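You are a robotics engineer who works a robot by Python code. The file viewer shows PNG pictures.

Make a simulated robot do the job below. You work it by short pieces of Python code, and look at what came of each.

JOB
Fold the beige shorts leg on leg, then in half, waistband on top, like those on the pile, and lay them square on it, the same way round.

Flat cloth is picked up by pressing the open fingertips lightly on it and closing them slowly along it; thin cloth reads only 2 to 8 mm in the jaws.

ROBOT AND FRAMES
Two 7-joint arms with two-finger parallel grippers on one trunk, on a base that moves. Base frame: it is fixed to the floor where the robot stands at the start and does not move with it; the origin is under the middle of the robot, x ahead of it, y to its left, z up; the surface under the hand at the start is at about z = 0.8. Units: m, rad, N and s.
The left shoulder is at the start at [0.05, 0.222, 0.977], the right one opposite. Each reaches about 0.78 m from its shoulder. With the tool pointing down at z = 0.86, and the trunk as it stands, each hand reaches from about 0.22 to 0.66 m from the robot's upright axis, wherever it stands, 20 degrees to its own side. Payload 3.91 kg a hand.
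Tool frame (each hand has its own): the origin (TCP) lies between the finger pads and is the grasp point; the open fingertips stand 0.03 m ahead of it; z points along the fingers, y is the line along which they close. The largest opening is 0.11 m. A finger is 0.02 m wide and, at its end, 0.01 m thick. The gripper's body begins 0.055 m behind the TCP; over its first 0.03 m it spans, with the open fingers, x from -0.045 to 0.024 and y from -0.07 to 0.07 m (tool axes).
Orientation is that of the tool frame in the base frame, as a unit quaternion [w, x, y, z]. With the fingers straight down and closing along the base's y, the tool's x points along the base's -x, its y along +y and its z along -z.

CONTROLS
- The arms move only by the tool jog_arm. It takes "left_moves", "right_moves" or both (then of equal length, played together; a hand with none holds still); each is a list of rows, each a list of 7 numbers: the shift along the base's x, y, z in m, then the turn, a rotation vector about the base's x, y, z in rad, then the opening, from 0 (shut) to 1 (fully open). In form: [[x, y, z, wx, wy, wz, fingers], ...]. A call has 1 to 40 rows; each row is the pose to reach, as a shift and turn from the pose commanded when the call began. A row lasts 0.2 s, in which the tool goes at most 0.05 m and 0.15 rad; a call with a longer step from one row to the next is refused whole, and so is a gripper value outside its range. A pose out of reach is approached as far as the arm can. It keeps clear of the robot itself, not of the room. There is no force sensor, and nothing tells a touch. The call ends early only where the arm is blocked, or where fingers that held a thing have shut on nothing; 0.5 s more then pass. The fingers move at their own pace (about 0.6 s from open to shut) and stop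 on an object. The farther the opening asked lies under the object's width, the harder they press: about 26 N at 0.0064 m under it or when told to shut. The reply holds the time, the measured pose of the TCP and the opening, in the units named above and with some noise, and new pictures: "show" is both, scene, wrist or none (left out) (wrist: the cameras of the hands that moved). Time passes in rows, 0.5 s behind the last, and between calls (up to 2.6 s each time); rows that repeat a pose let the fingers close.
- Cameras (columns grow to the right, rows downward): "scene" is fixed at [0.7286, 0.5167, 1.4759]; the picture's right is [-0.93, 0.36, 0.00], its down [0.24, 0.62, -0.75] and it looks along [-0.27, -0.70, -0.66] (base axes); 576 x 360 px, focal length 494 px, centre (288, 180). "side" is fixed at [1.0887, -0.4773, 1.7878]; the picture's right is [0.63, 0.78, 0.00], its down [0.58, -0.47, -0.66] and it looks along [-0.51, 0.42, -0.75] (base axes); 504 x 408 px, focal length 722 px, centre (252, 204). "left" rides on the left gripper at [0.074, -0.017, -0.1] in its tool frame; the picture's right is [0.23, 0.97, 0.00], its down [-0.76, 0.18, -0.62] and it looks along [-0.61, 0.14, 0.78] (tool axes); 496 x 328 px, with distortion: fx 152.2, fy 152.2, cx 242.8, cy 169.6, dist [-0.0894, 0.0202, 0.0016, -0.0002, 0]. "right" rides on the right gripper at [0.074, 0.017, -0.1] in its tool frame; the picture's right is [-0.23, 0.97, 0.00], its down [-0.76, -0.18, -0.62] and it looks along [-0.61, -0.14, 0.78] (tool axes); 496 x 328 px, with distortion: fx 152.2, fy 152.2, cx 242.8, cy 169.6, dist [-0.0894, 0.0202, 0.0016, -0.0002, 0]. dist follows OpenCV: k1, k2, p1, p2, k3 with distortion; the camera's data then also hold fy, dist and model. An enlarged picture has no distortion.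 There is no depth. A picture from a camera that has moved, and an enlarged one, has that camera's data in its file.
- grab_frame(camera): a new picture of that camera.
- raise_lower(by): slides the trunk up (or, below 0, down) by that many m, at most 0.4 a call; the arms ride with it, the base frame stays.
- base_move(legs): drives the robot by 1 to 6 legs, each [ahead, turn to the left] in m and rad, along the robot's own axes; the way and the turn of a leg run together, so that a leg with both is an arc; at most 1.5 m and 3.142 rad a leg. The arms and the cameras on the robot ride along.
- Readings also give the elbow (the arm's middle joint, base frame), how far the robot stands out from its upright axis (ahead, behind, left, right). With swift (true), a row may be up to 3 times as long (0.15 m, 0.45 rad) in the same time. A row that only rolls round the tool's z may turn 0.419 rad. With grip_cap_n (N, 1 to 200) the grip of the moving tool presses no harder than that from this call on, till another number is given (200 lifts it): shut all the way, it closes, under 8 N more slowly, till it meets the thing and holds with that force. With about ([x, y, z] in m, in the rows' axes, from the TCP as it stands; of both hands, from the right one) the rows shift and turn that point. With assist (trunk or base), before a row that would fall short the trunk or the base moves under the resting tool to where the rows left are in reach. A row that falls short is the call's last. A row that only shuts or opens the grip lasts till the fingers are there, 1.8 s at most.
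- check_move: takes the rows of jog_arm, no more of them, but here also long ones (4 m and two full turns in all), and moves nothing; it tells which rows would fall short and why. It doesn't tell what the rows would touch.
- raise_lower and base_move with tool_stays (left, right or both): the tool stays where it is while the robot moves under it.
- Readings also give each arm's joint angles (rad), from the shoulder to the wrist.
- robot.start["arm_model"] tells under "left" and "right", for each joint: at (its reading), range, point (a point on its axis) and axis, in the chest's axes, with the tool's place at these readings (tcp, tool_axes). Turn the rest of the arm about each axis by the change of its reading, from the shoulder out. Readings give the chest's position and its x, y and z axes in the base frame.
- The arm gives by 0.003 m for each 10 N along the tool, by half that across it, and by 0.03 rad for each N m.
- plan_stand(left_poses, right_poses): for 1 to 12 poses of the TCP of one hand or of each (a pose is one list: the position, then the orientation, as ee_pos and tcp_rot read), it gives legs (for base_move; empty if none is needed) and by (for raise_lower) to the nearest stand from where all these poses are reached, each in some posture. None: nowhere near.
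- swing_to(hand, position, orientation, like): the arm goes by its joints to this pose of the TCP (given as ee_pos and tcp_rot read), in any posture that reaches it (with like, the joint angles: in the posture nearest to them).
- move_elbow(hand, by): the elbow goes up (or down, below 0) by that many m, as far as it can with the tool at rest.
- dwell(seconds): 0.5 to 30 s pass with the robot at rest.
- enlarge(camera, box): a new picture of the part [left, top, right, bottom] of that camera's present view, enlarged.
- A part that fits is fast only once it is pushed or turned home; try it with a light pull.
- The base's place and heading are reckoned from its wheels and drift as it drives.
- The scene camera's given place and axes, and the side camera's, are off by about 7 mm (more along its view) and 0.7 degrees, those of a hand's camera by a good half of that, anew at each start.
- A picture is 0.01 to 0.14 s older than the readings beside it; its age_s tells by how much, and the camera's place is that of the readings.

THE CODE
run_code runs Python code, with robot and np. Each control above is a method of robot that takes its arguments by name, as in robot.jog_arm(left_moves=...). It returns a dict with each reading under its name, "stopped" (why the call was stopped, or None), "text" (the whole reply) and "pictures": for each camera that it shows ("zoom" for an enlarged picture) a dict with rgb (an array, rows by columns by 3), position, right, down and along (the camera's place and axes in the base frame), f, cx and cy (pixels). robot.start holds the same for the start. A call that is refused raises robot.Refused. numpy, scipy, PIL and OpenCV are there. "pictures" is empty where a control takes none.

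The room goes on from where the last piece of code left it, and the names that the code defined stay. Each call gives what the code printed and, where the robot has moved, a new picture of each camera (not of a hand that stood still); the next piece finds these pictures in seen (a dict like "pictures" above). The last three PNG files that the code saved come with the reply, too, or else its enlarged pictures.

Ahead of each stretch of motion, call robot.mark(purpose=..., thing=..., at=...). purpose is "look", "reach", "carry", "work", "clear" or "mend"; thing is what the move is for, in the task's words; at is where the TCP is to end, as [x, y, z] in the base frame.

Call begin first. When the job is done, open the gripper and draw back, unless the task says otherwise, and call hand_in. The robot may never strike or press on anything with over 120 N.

Request:
begin()

```text
The code runs in /workdir/runs/start0.
time: 0.0
left_ee_pos: [0.3071, 0.1491, 1.0619]
left_tcp_rot: [0.0, 0.0, 1.0, 0.0]
left_opening: 0.1099
left_joint angles: [2.658, 0.681, -1.908, 1.855, 2.457, -1.735, 1.105]
left_elbow: [0.169, 0.395, 1.189]
right_ee_pos: [0.4268, -0.1861, 1.0702]
right_tcp_rot: [0.0, 0.0, 1.0, 0.0]
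right_opening: 0.1099
right_joint angles: [2.595, 0.51, -2.192, 1.407, -0.738, 1.73, -2.461]
right_elbow: [0.199, -0.353, 1.2]
trunk travel left (down, up): [-0.219, 0.263]
robot x, y, heading: [0.0002, 0.0022, 0.001]
stands out: [0.48, 0.29, 0.46, 0.43]
chest position: [0.0, -0.0, 0.9773]
chest axes: [[1.0, 0.0, 0.0], [0.0, 1.0, 0.0], [0.0, 0.0, 1.0]]
at 0 s; pictures: scene, right, left, side
```

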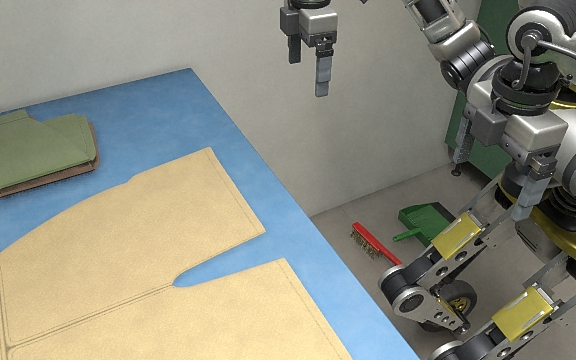

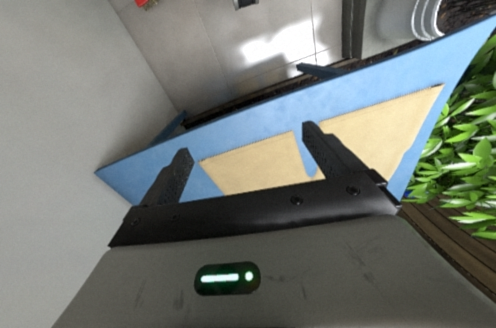

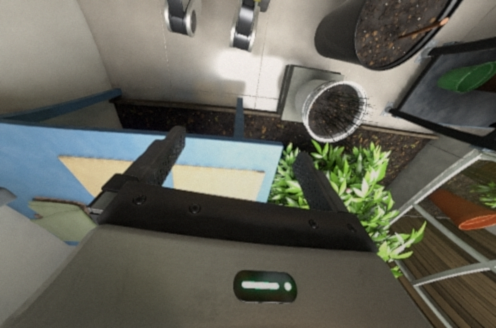

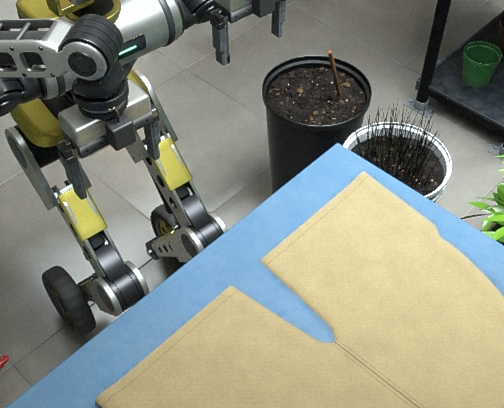

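```python
import numpy as np, cv2, json
from PIL import Image
print(robot.start.keys())
for k,v in robot.start['pictures'].items():
    print(k,{kk:(vv if kk!='rgb' else vv.shape) for kk,vv in v.items()})
print(robot.start['arm_model'])
P0=robot.start['pictures']
def save(im,name,s=1):
    im=Image.fromarray(im)
    if s!=1: im=im.resize((int(im.width*s),int(im.height*s)),Image.LANCZOS)
    im.save(name)
save(P0['scene']['rgb'],'scene.png',2.5)
save(P0['side']['rgb'],'side.png',2.5)
save(P0['right']['rgb'],'right.png',2.5)
```

```text
dict_keys(['stopped', 'text', 'time', 'left_ee_pos', 'left_tcp_rot', 'left_opening', 'left_joint angles', 'left_elbow', 'right_ee_pos', 'right_tcp_rot', 'right_opening', 'right_joint angles', 'right_elbow', 'trunk travel left (down, up)', 'robot x, y, heading', 'stands out', 'chest position', 'chest axes', 'pictures', 'arm_model'])
scene {'position': array([0.7286, 0.5167, 1.4759]), 'right': array([-0.9341,  0.3571,  0.    ]), 'down': array([ 0.2351,  0.6151, -0.7526]), 'along': array([-0.2687, -0.703 , -0.6585]), 'f': 494.5, 'cx': 288.0, 'cy': 180.0, 'age_s': 0.019, 'rgb': (360, 576, 3)}
right {'position': array([ 0.3541, -0.1693,  1.1703]), 'right': array([ 2.278e-01,  9.737e-01, -1.000e-04]), 'down': array([ 0.762 , -0.1782,  0.6224]), 'along': array([ 0.6061, -0.1419, -0.7826]), 'f': 152.2, 'cx': 242.8, 'cy': 169.6, 'fy': 152.2, 'dist': array([-0.0894,  0.0202,  0.0016, -0.0002,  0.    ]), 'model': 'radial', 'age_s': 0.019, 'rgb': (328, 496, 3)}
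left {'position': array([0.2337, 0.1323, 1.1624]), 'right': array([-2.272e-01,  9.739e-01,  2.000e-04]), 'down': array([0.7623, 0.1778, 0.6223]), 'along': array([ 0.606 ,  0.1415, -0.7828]), 'f': 152.2, 'cx': 242.8, 'cy': 169.6, 'fy': 152.2, 'dist': array([-0.0894,  0.0202,  0.0016, -0.0002,  0.    ]), 'model': 'radial', 'age_s': 0.029, 'rgb': (328, 496, 3)}
side {'position': array([ 1.0887, -0.4773,  1.7878]), 'right': array([0.6315, 0.7754, 0.    ]), 'down': array([ 0.5829, -0.4748, -0.6594]), 'along': array([-0.5113,  0.4164, -0.7518]), 'f': 721.9, 'cx': 252.0, 'cy': 204.0, 'age_s': 0.042, 'rgb': (408, 504, 3)}
{'left': {'at': [2.65779, 0.68033, -1.90764, 1.85546, 2.45812, -1.73538, 1.10444], 'range': [[-1.15192, 2.96706], [-0.40143, 2.56563], [-2.56563, 2.56563], [0.03491, 2.51327], [-2.86234, 2.86234], [-2.00713, 2.00713], [-3.00197, 3.00197]], 'point': [[0.05, 0.1578, 0.0], [0.05, 0.2222, 0.0], [0.0823, 0.2784, 0.0614], [0.169, 0.3948, 0.2122], [0.2201, 0.3216, 0.2426], [0.3071, 0.1491, 0.2747], [0.3071, 0.1491, 0.2197]], 'axis': [[0.0, -1.0, 0.0], [-0.8852, 0.0, 0.4651], [-0.3616, -0.6291, -0.6882], [0.7388, 0.2569, -0.623], [-0.4443, 0.8808, -0.1637], [-0.8928, -0.4504, 0.0], [0.0001, -0.0002, 1.0]], 'slides': [False, False, False, False, False, False, False], 'tcp': [0.307, 0.1491, 0.0847], 'tool_axes': [[-1.0, -0.0007, 0.0001], [-0.0007, 1.0, 0.0002], [-0.0001, 0.0002, -1.0]]}, 'right': {'at': [2.59565, 0.50894, -2.19178, 1.40639, -0.73793, 1.7291, -2.46179], 'range': [[-1.15192, 2.96706], [-0.40143, 2.56563], [-2.56563, 2.56563], [0.03491, 2.51327], [-2.86234, 2.86234], [-2.00713, 2.00713], [-3.00197, 3.00197]], 'point': [[0.05, -0.1578, 0.0], [0.05, -0.2222, 0.0], [0.0905, -0.2657, 0.0666], [0.199, -0.353, 0.2228], [0.2764, -0.3078, 0.252], [0.4268, -0.1862,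 0.283], [0.4268, -0.1861, 0.228]], 'axis': [[0.0, -1.0, 0.0], [0.8546, 0.0, -0.5193], [0.4535, -0.4872, 0.7463], [-0.5478, 0.5082, 0.6646], [0.7678, 0.6209, 0.1581], [-0.6288, 0.7775, 0.0004], [0.0002, 0.0006, -1.0]], 'slides': [False, False, False, False, False, False, False], 'tcp': [0.4268, -0.186, 0.093], 'tool_axes': [[-1.0, -0.0002, -0.0002], [-0.0002, 1.0, 0.0006], [0.0002, 0.0006, -1.0]]}}
at 0 s; pictures: scene.png, side.png, right.png
```

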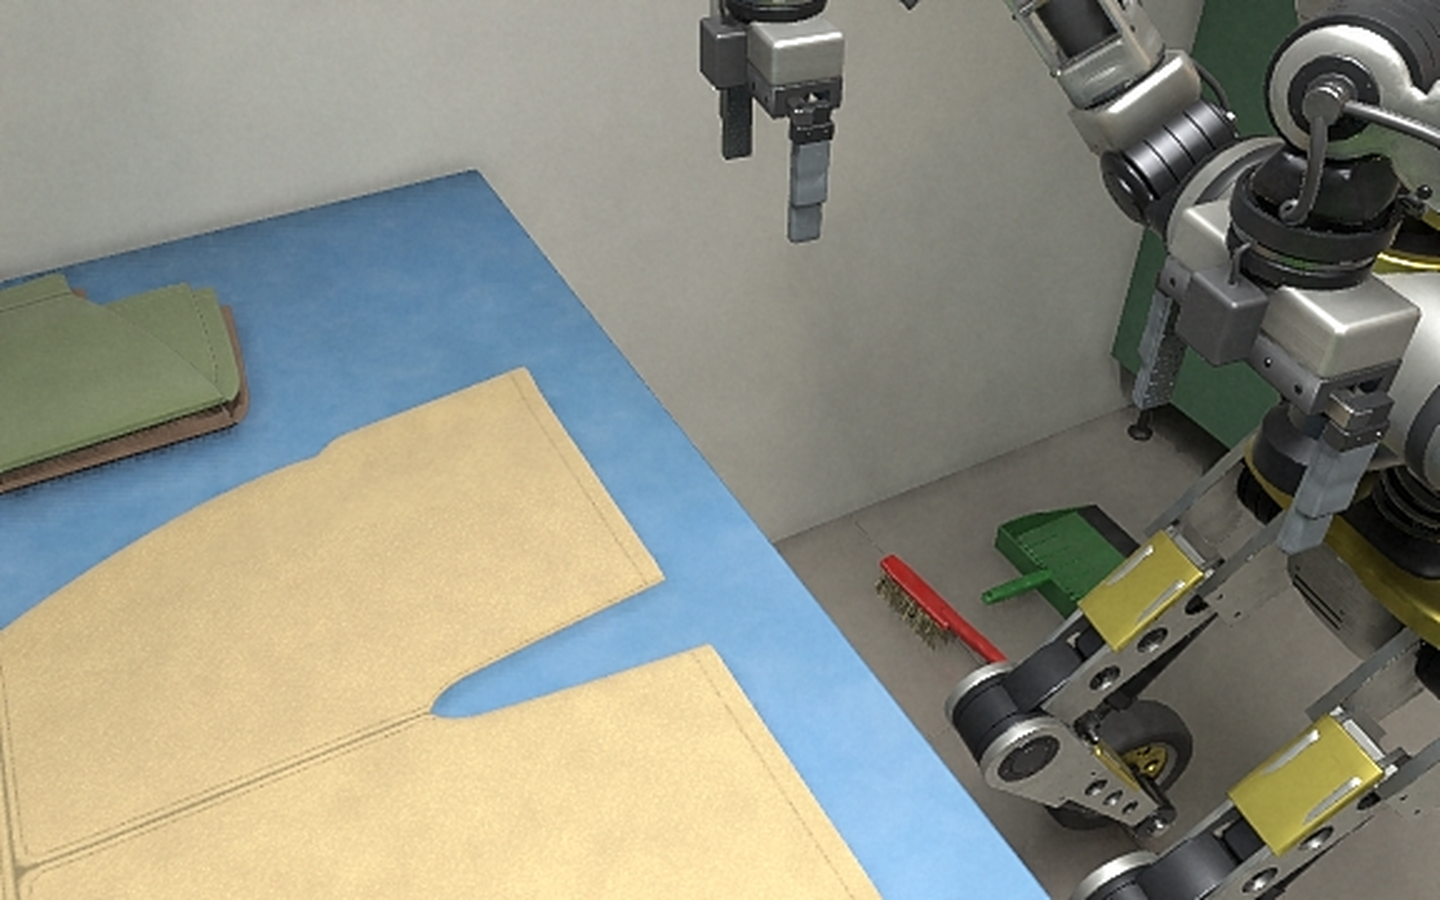

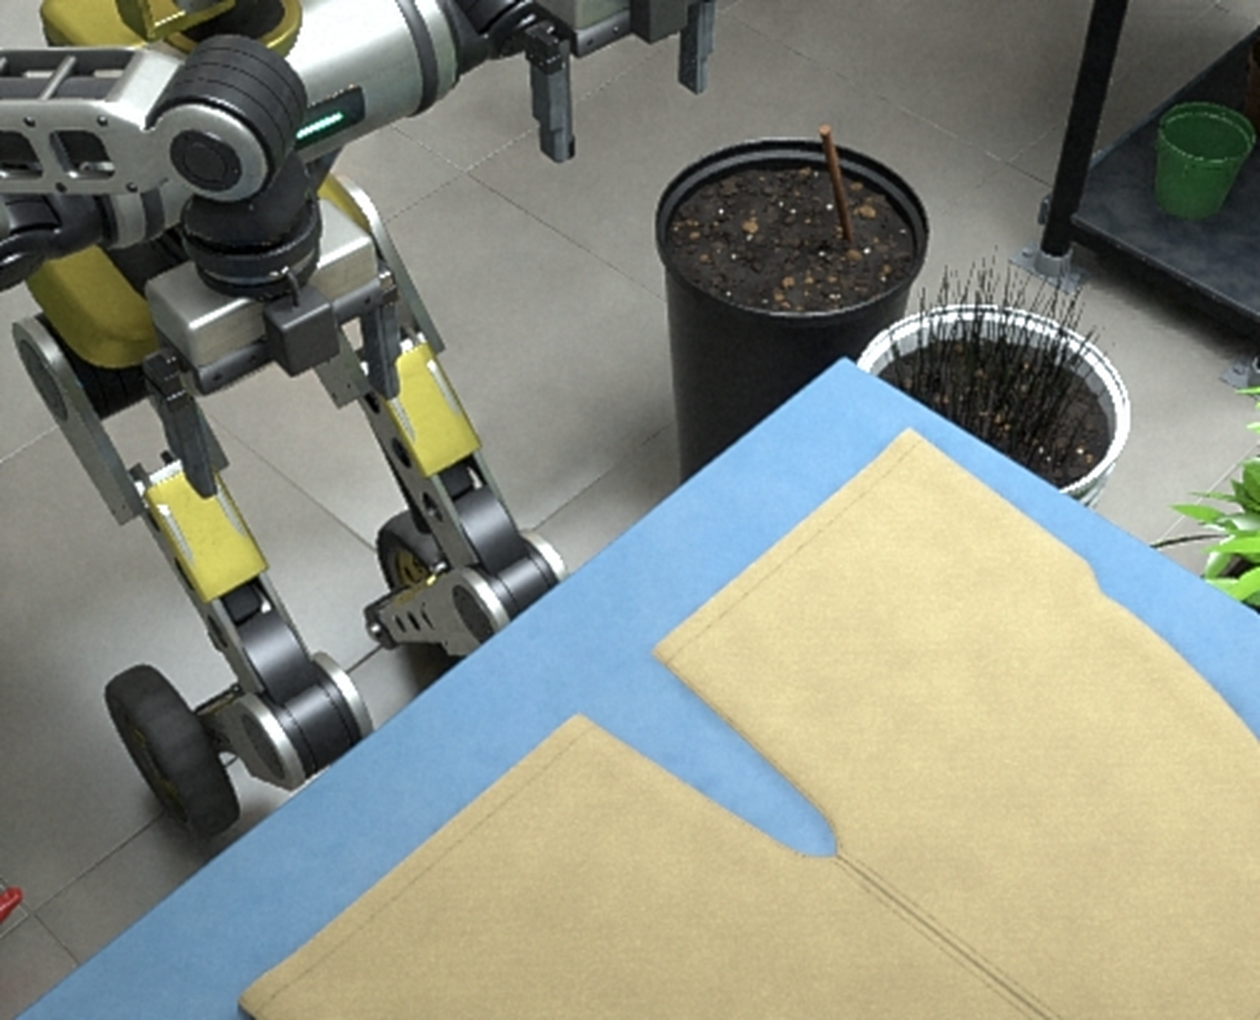

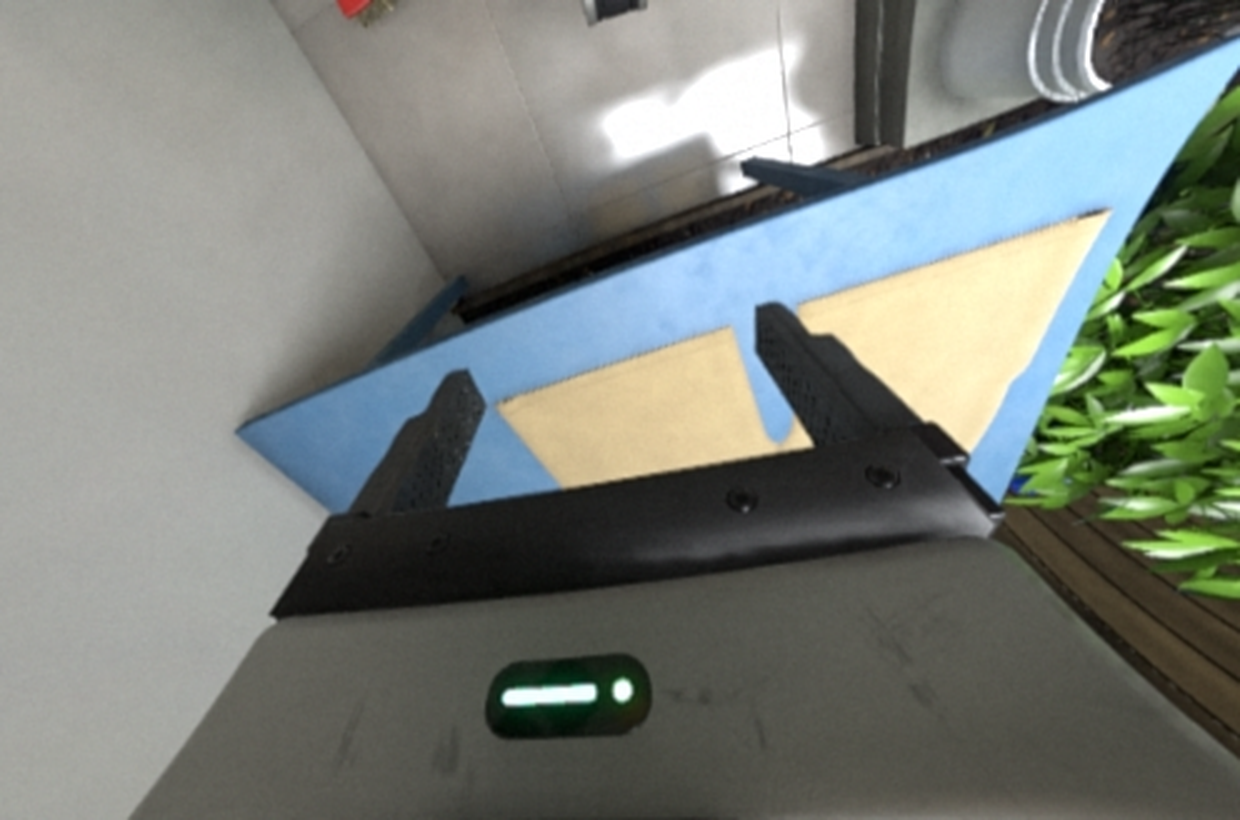

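```python
def ray(c,u,v):
    if 'dist' in c and c.get('dist') is not None:
        K=np.array([[c['f'],0,c['cx']],[0,c.get('fy',c['f']),c['cy']],[0,0,1]])
        p=cv2.undistortPointsIter(np.array([[[u,v]]],float),K,np.array(c['dist'],float),None,None,(3,100,1e-9))[0,0]
        x,y=p
    else:
        x=(u-c['cx'])/c['f'];y=(v-c['cy'])/c['f']
    d=np.array(c['along'])+x*np.array(c['right'])+y*np.array(c['down'])
    return np.array(c['position']),d/np.linalg.norm(d)
def onz(c,u,v,z):
    o,d=ray(c,u,v);return o+d*(z-o[2])/d[2]
def tri(obs):
    A=np.zeros((3,3));b=np.zeros(3)
    R=[ray(*o) for o in obs]
    for o,d in R:
        M=np.eye(3)-np.outer(d,d);A+=M;b+=M@o
    p=np.linalg.solve(A,b)
    return p,[float(np.linalg.norm(np.cross(p-o,d))) for o,d in R]
def proj(c,P):
    P=np.atleast_2d(P)-np.array(c['position'])
    z=P@np.array(c['along']);x=P@np.array(c['right'])/z;y=P@np.array(c['down'])/z
    r2=x*x+y*y
    if c.get('dist') is not None:
        k1,k2,p1,p2,k3=c['dist']
        f=1+k1*r2+k2*r2**2+k3*r2**3
        x,y=x*f+2*p1*x*y+p2*(r2+2*x*x),y*f+p1*(r2+2*y*y)+2*p2*x*y
    uv=np.stack([c['f']*x+c['cx'],c.get('fy',c['f'])*y+c['cy']],1)
    uv[(z<=0.01)|(r2>6)]=-1000
    return uv
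def ortho(c,z,xr=(0.3,1.2),yr=(-0.9,0.45),res=0.001,grid=0.1):
    # up = +x, left = +y
    xs=np.arange(xr[1],xr[0],-res);ys=np.arange(yr[1],yr[0],-res)
    X,Y=np.meshgrid(xs,ys,indexing='ij')
    uv=proj(c,np.stack([X.ravel(),Y.ravel(),np.full(X.size,z)],1)).astype(np.float32)
    im=cv2.remap(c['rgb'],uv[:,0].reshape(X.shape)-.5,uv[:,1].reshape(X.shape)-.5,cv2.INTER_CUBIC)
    if grid:
        for x in np.arange(np.ceil(xr[0]/grid)*grid,xr[1],grid):
            r=int(round((xr[1]-x)/res));ov=im.copy();cv2.line(ov,(0,r),(im.shape[1],r),(255,255,255),1);im=cv2.addWeighted(ov,.35,im,.65,0);cv2.putText(im,'%.2f'%x,(2,r-2),0,.45,(255,0,0),1)
        for y in np.arange(np.ceil(yr[0]/grid)*grid,yr[1],grid):
            q=int(round((yr[1]-y)/res));ov=im.copy();cv2.line(ov,(q,0),(q,im.shape[0]),(255,255,255),1);im=cv2.addWeighted(ov,.35,im,.65,0);cv2.putText(im,'%.2f'%y,(q+2,12),0,.45,(255,0,0),1)
    return im
sc,sd,rc,lc=P0['scene'],P0['side'],P0['right'],P0['left']
for n,a,b in [('crotch',(432,712),(836,855)),('Rin',(664,578),(582,713)),('Lin',(710,645),(653,653)),('Rout',(525,367),(238,998))]:
    print(n,tri([(sc,a[0]/2.5,a[1]/2.5),(sd,b[0]/2.5,b[1]/2.5)]))
save(ortho(sc,0.8),'o1.png');save(ortho(sd,0.8),'o2.png')
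z=robot.enlarge(camera='scene',box=[0,95,120,205]);save(z['pictures']['zoom']['rgb'],'z.png',2)
print({k:v for k,v in z['pictures']['zoom'].items() if k!='rgb'},z['pictures']['zoom']['rgb'].shape)
```

```text
crotch (array([ 0.72597894, -0.01654507,  0.81175554]), [0.0017022258044167085, 0.001702225804416689])
Rin (array([ 0.54523714, -0.07355577,  0.81385762]), [0.0017211099334919272, 0.0017211099334918222])
Lin (array([ 0.53523488, -0.00509789,  0.81091918]), [0.0016450681278897504, 0.0016450681278896307])
Rout (array([ 0.57829603, -0.35225791,  0.81703285]), [0.001716636141930897, 0.0017166361419309844])
{'position': array([0.7286, 0.5167, 1.4759]), 'right': array([-0.9341,  0.3571,  0.    ]), 'down': array([ 0.2351,  0.6151, -0.7526]), 'along': array([-0.2687, -0.703 , -0.6585]), 'f': 1618.5, 'cx': 942.5, 'cy': 278.2, 'age_s': 0.019} (360, 576, 3)
at 0 s; pictures: o1.png, o2.png, z.png
```

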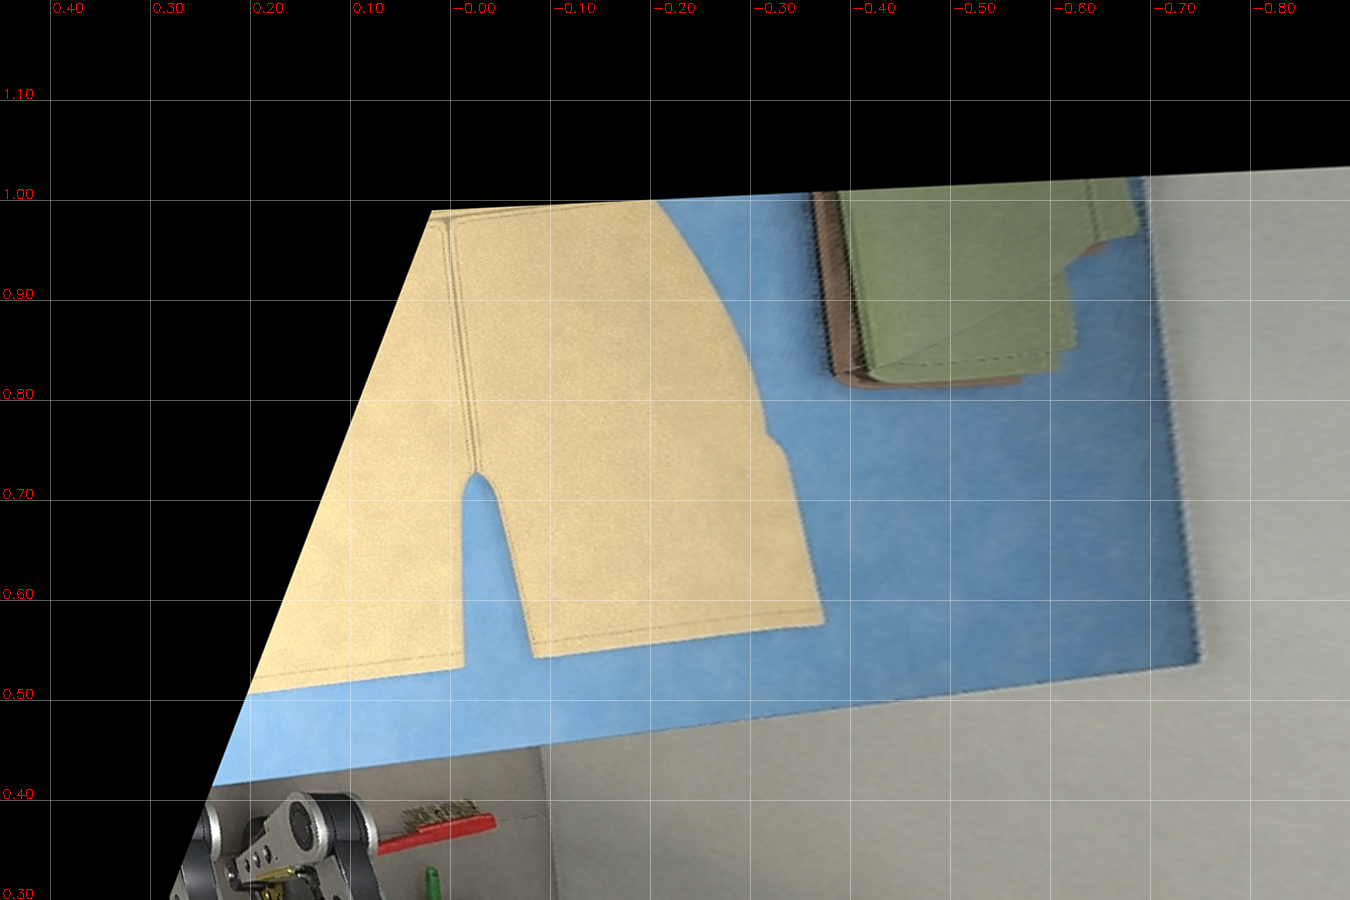

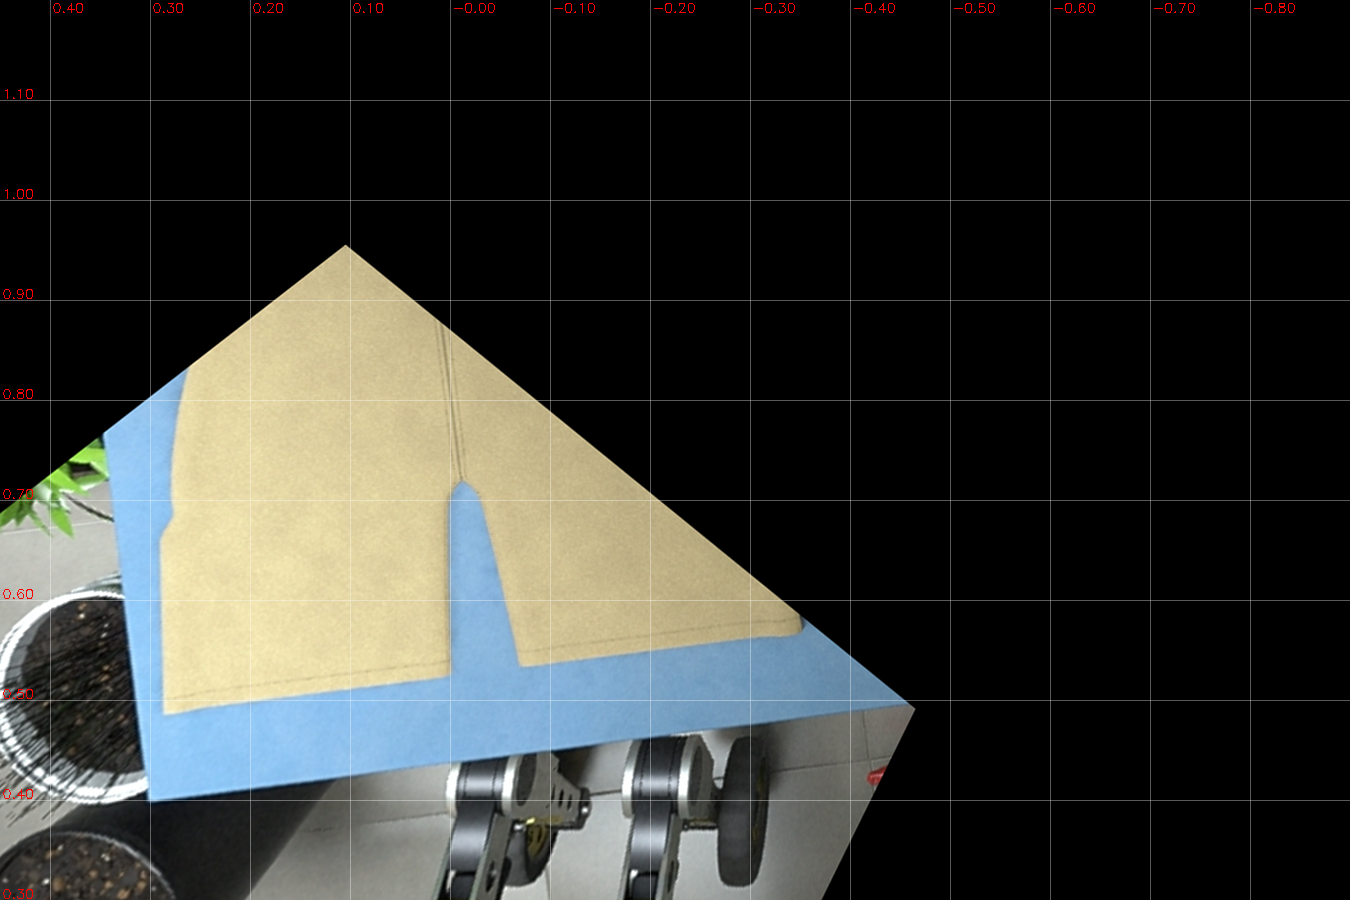

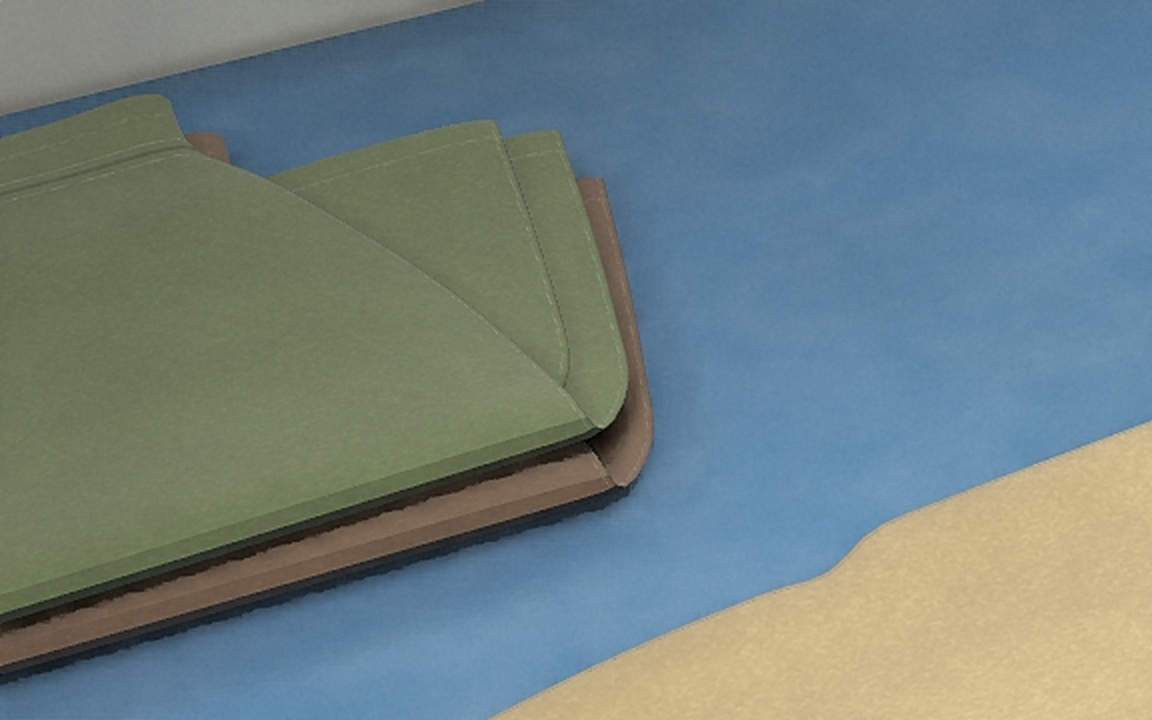

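```python
z=robot.enlarge(camera='scene',box=[340,100,576,360]);zs=z['pictures']['zoom'];save(zs['rgb'],'z1.png',2)
z=robot.enlarge(camera='left',box=[0,0,496,260]);zl=z['pictures']['zoom'];save(zl['rgb'],'z2.png',2.5)
z=robot.enlarge(camera='side',box=[0,0,250,350]);zd=z['pictures']['zoom'];save(zd['rgb'],'z3.png',2.5)
for n,a,b in [('Rknee',(1000,700),(320,690)),('Ryel',(1142,590),(205,535)),('Lyel',(1305,785),(430,410))]:
    print(n,tri([(sc,a[0]/2.5,a[1]/2.5),(sd,b[0]/2.5,b[1]/2.5)]))
print(robot.start['text'])
```

```text
Rknee (array([ 0.19119816, -0.09883434,  0.475759  ]), [0.003180837598294135, 0.0031808375982941032])
Ryel (array([ 0.03942418, -0.1114843 ,  0.56263701]), [0.00029985715225893305, 0.00029985715225907167])
Lyel (array([0.04619021, 0.12995377, 0.56952882]), [0.0019597654078655153, 0.0019597654078654532])
time: 0.0
left_ee_pos: [0.3071, 0.1491, 1.0619]
left_tcp_rot: [0.0, 0.0, 1.0, 0.0]
left_opening: 0.1099
left_joint angles: [2.658, 0.681, -1.908, 1.855, 2.457, -1.735, 1.105]
left_elbow: [0.169, 0.395, 1.189]
right_ee_pos: [0.4268, -0.1861, 1.0702]
right_tcp_rot: [0.0, 0.0, 1.0, 0.0]
right_opening: 0.1099
right_joint angles: [2.595, 0.51, -2.192, 1.407, -0.738, 1.73, -2.461]
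right_elbow: [0.199, -0.353, 1.2]
trunk travel left (down, up): [-0.219, 0.263]
robot x, y, heading: [0.0002, 0.0022, 0.001]
stands out: [0.48, 0.29, 0.46, 0.43]
chest position: [0.0, -0.0, 0.9773]
chest axes: [[1.0, 0.0, 0.0], [0.0, 1.0, 0.0], [0.0, 0.0, 1.0]]
at 0 s; pictures: z1.png, z2.png, z3.png
```

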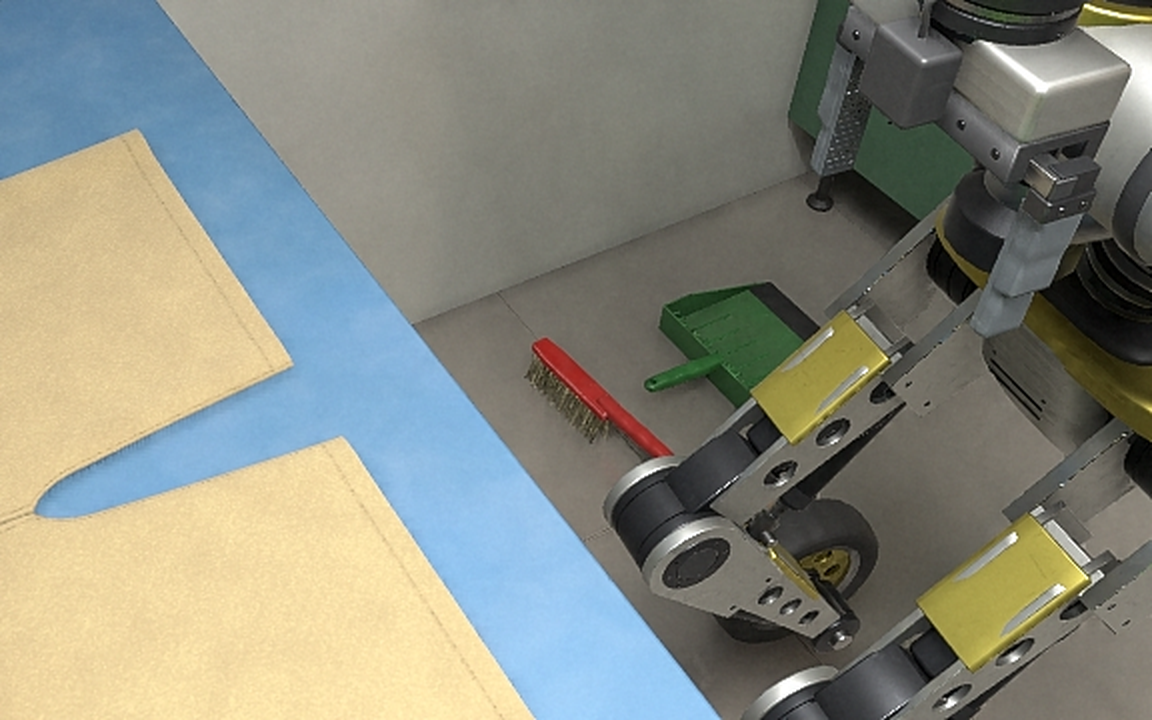

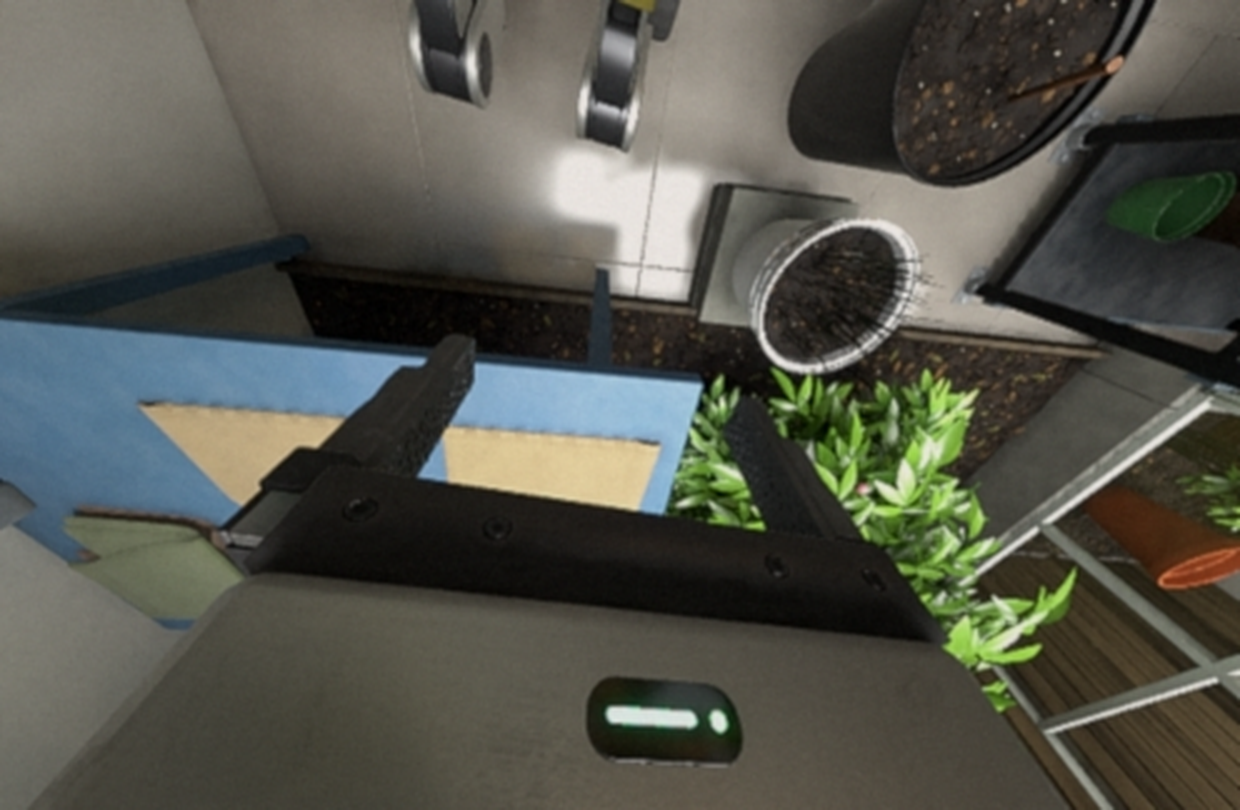

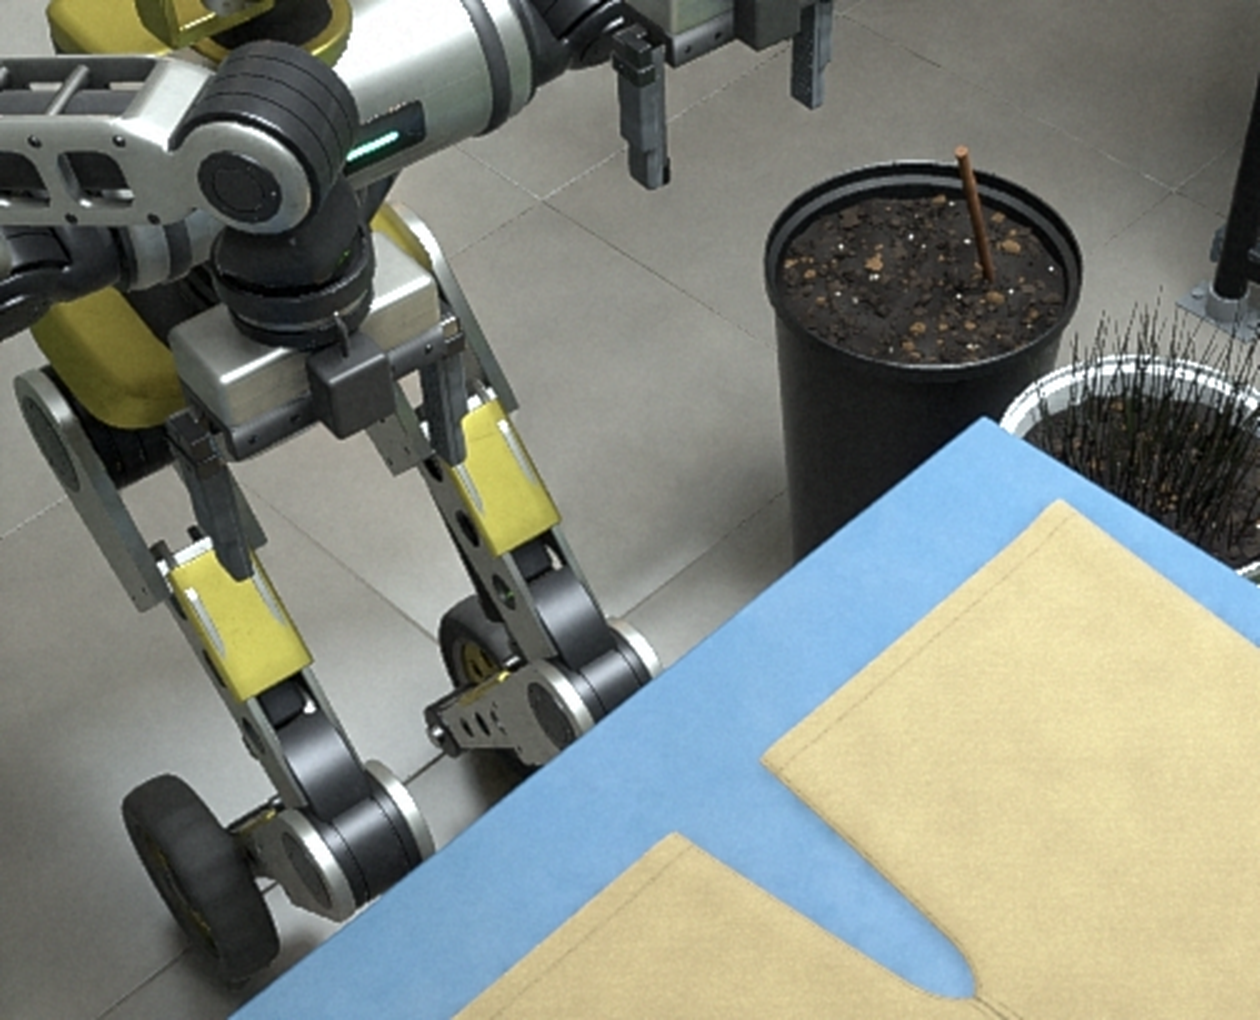

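```python
a=np.maximum(ortho(lc,0.0,xr=(-0.5,1.0),yr=(-1.1,1.0),res=0.002,grid=0.2),0);b=ortho(rc,0.0,xr=(-0.5,1.0),yr=(-1.1,1.0),res=0.002,grid=0.2)
c=ortho(sc,0.0,xr=(-0.5,1.0),yr=(-1.1,1.0),res=0.002,grid=0.2);d=ortho(sd,0.0,xr=(-0.5,1.0),yr=(-1.1,1.0),res=0.002,grid=0.2)
save(np.vstack([np.hstack([a,b]),np.hstack([c,d])]),'o1.png')
z=robot.enlarge(camera='left',box=[0,170,120,270]);zl=z['pictures']['zoom'];save(zl['rgb'],'z2.png',2)
save(ortho(zl,0.83,xr=(0.6,1.4),yr=(-0.9,0.0)),'o2.png')
```

```text
at 0 s; pictures: z2.png, o2.png
```

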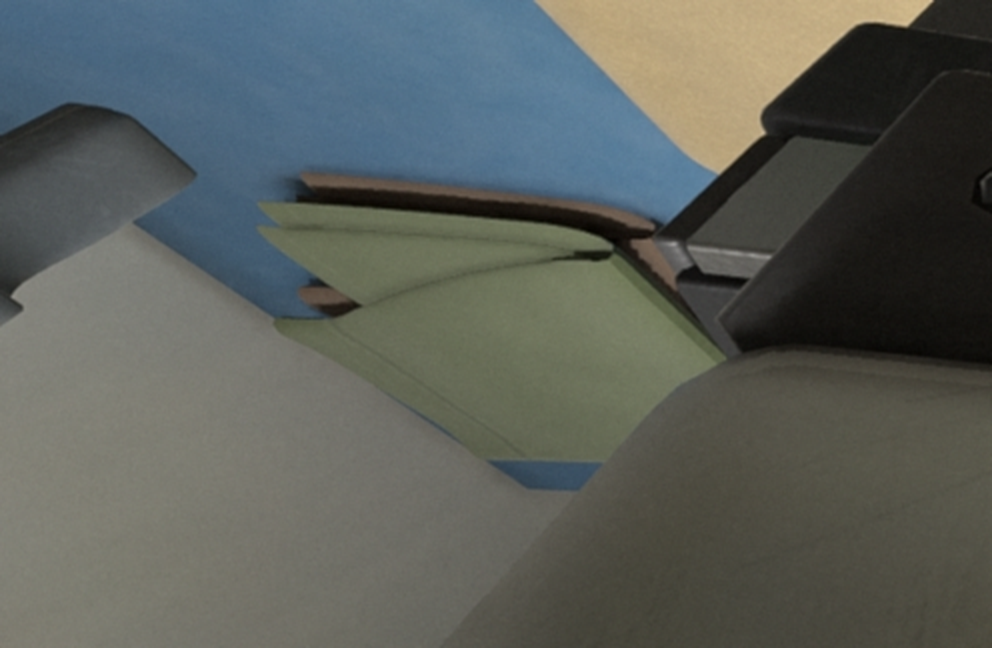

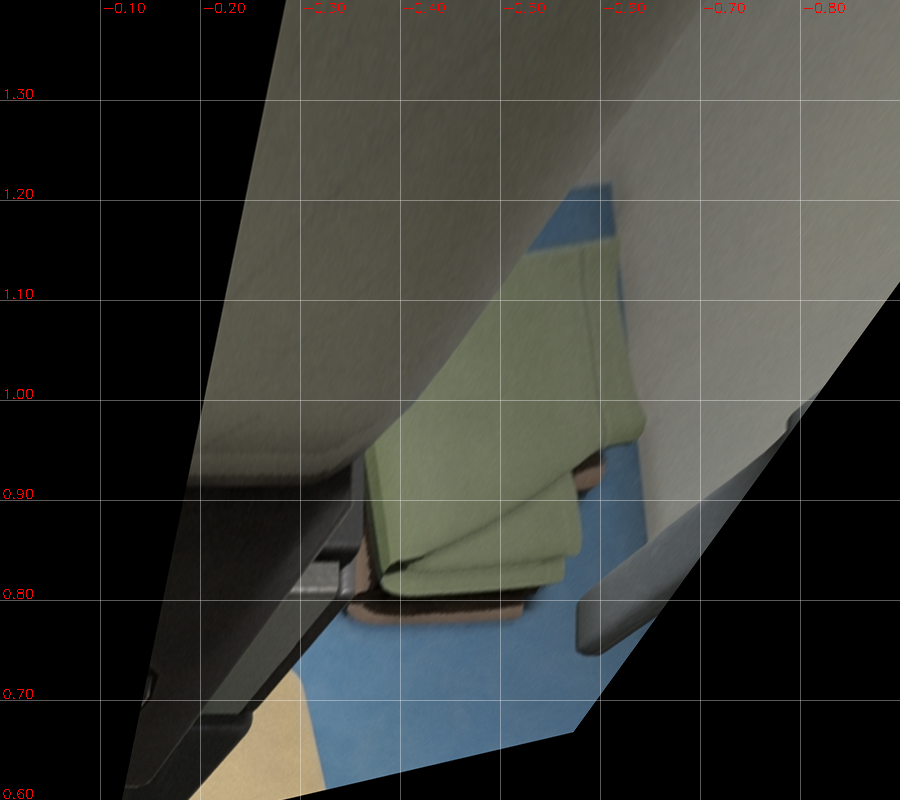

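View /workdir/runs/start0/o1.png

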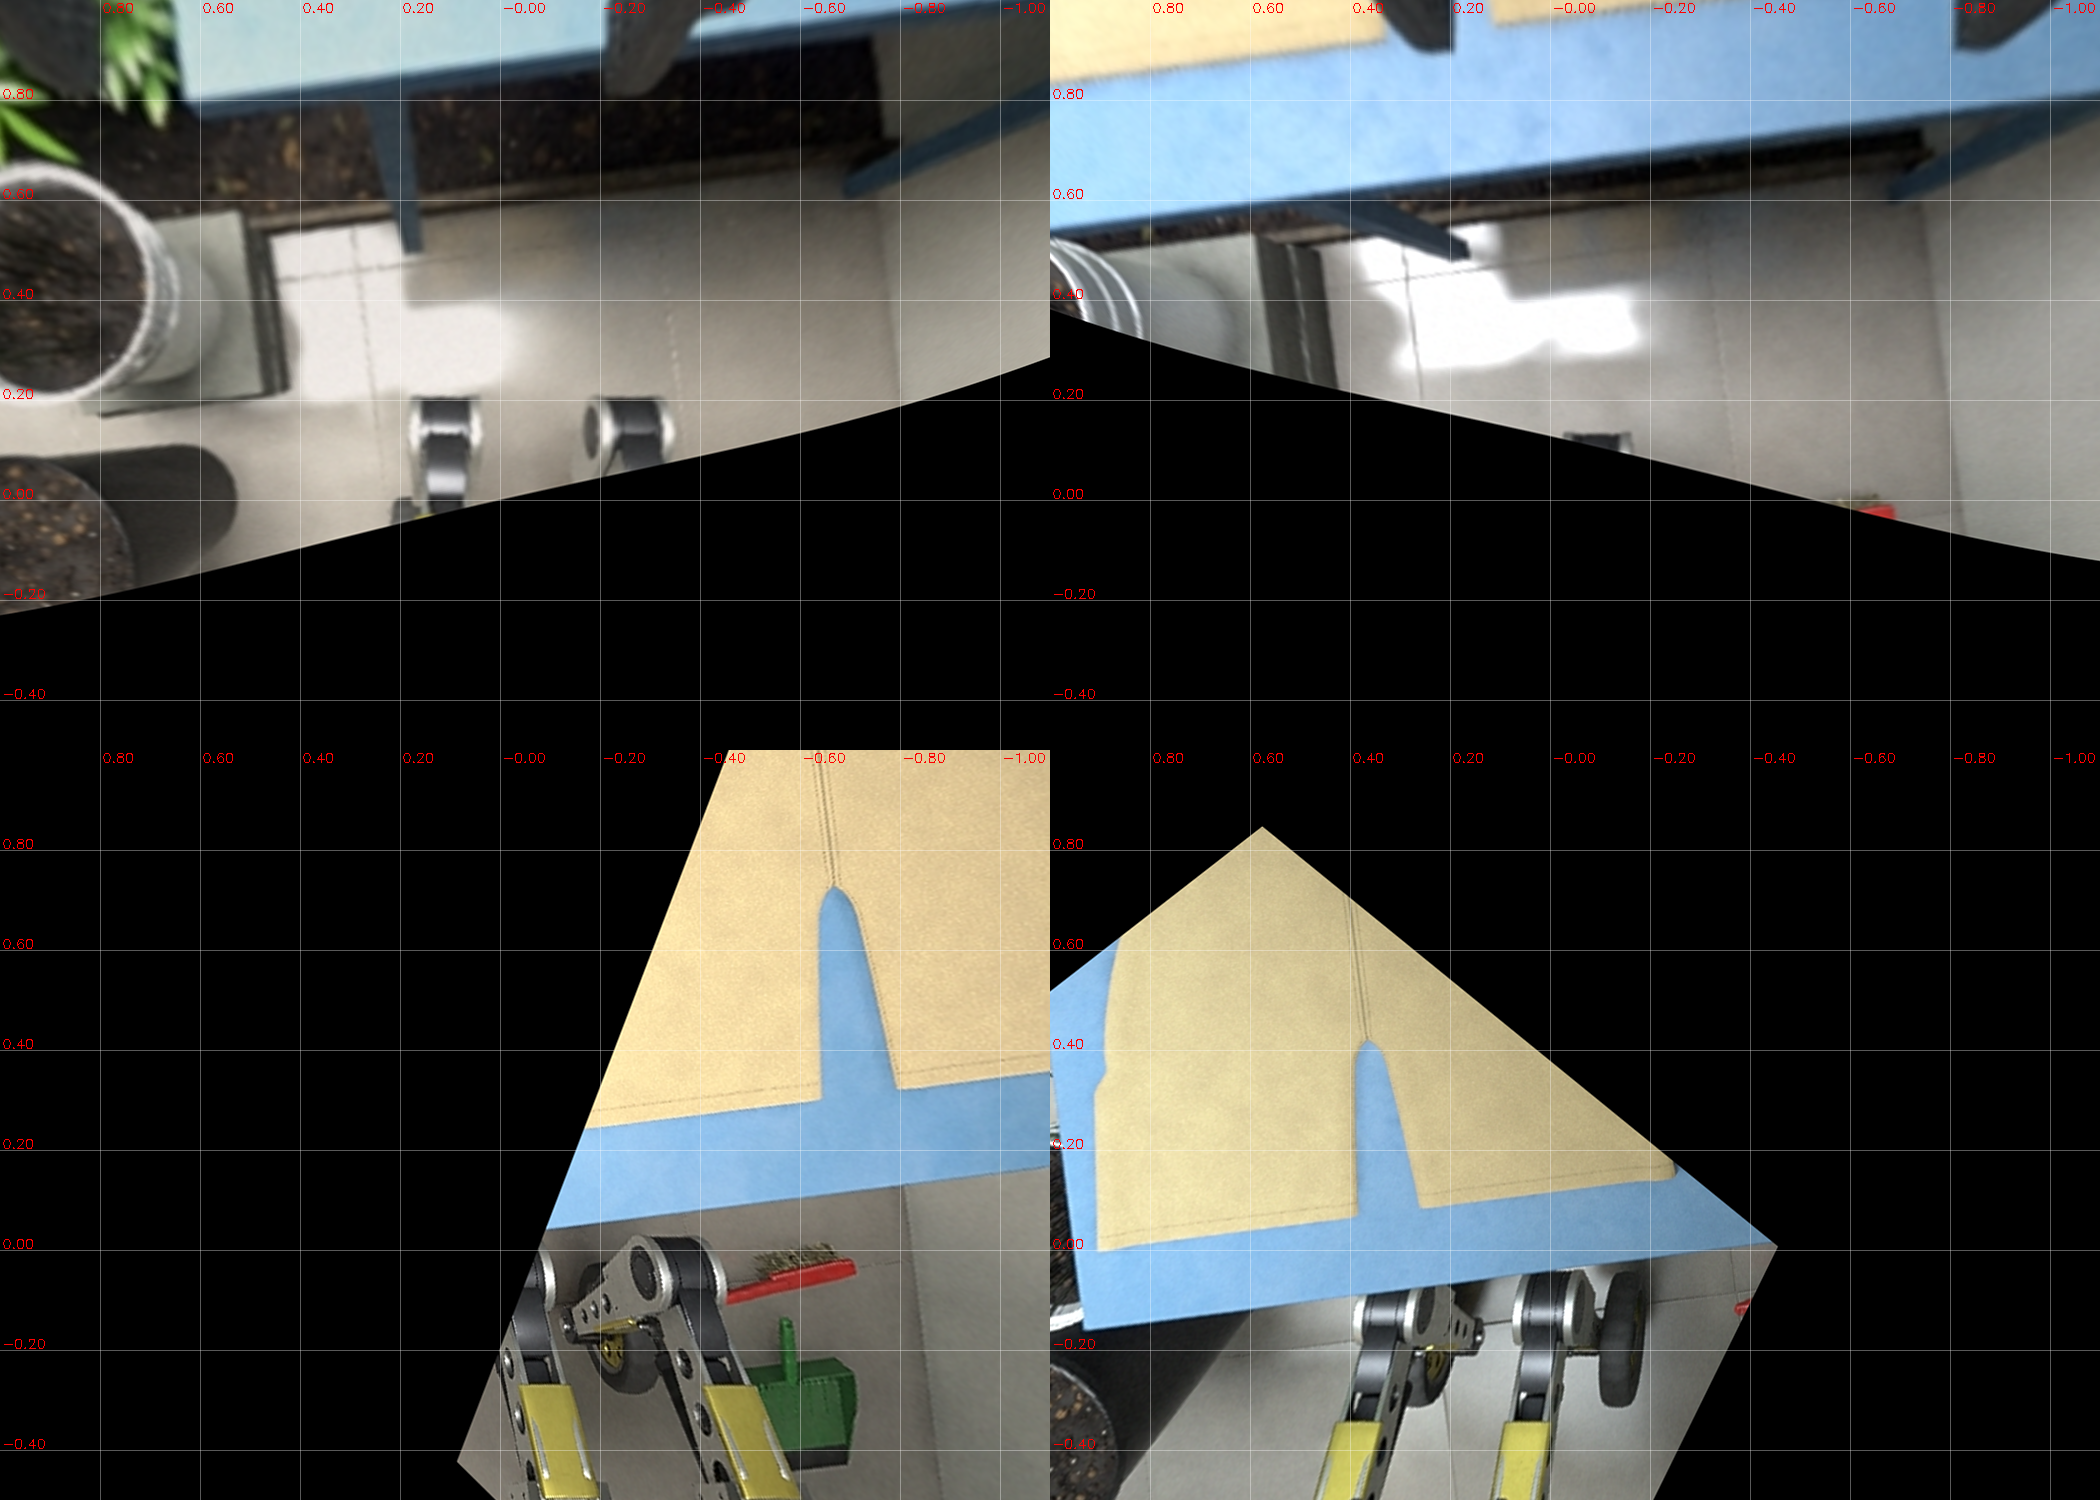

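```python
def zoomat(cam,u,v,h=24):
    z=robot.enlarge(camera=cam,box=[int(u-h),int(v-h),int(u+h),int(v+h)])['pictures']['zoom'];return z
def mosaic(cam,base,s=3):
    # sharp s-times picture of a fixed camera, from tiles
    H,W=base['rgb'].shape[:2];out=np.zeros((H*s,W*s,3),np.uint8)
    for i in range(s):
        for j in range(s):
            z=robot.enlarge(camera=cam,box=[j*W//s,i*H//s,(j+1)*W//s,(i+1)*H//s])['pictures']['zoom']
            k=z['f']/(base['f']*s)
            M=np.array([[k,0,z['cx']-.5-k*(base['cx']*s-.5)],[0,k,z['cy']-.5-k*(base['cy']*s-.5)]])
            w=cv2.warpAffine(z['rgb'],M,(W*s,H*s),flags=cv2.INTER_LINEAR|cv2.WARP_INVERSE_MAP,borderMode=cv2.BORDER_REPLICATE)
            out[i*H:(i+1)*H,j*W:(j+1)*W]=w[i*H:(i+1)*H,j*W:(j+1)*W]
    c=dict(base);c.update(rgb=out,f=base['f']*s,cx=base['cx']*s,cy=base['cy']*s);return c
SC0=mosaic('scene',sc);SD0=mosaic('side',sd)
def tip_pts(p,R,op):
    out=[]
    for sy in(-1,1):
        for dy in (0,0.01):
            for dx in(-0.01,0.01):
                out.append(np.array(p)+R@np.array([dx,sy*(op/2+dy),0.03]))
    return np.array(out)
from scipy.spatial.transform import Rotation as Rot
def q2R(q): return Rot.from_quat([q[1],q[2],q[3],q[0]]).as_matrix()
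def R2q(R):
    q=Rot.from_matrix(R).as_quat();return [q[3],q[0],q[1],q[2]]
S=robot.start
tips=np.vstack([tip_pts(S[h+'_ee_pos'],q2R(S[h+'_tcp_rot']),S[h+'_opening']) for h in('left','right')])
def draw(c,pts,col=(255,0,0)):
    im=c['rgb'].copy()
    for u,v in proj(c,pts): cv2.circle(im,(int(round(u-.5)),int(round(v-.5))),1,col,-1)
    return im
save(draw(SC0,tips),'a.png');save(draw(SD0,tips),'b.png')
```

```text
at 0 s; pictures: a.png, b.png
```

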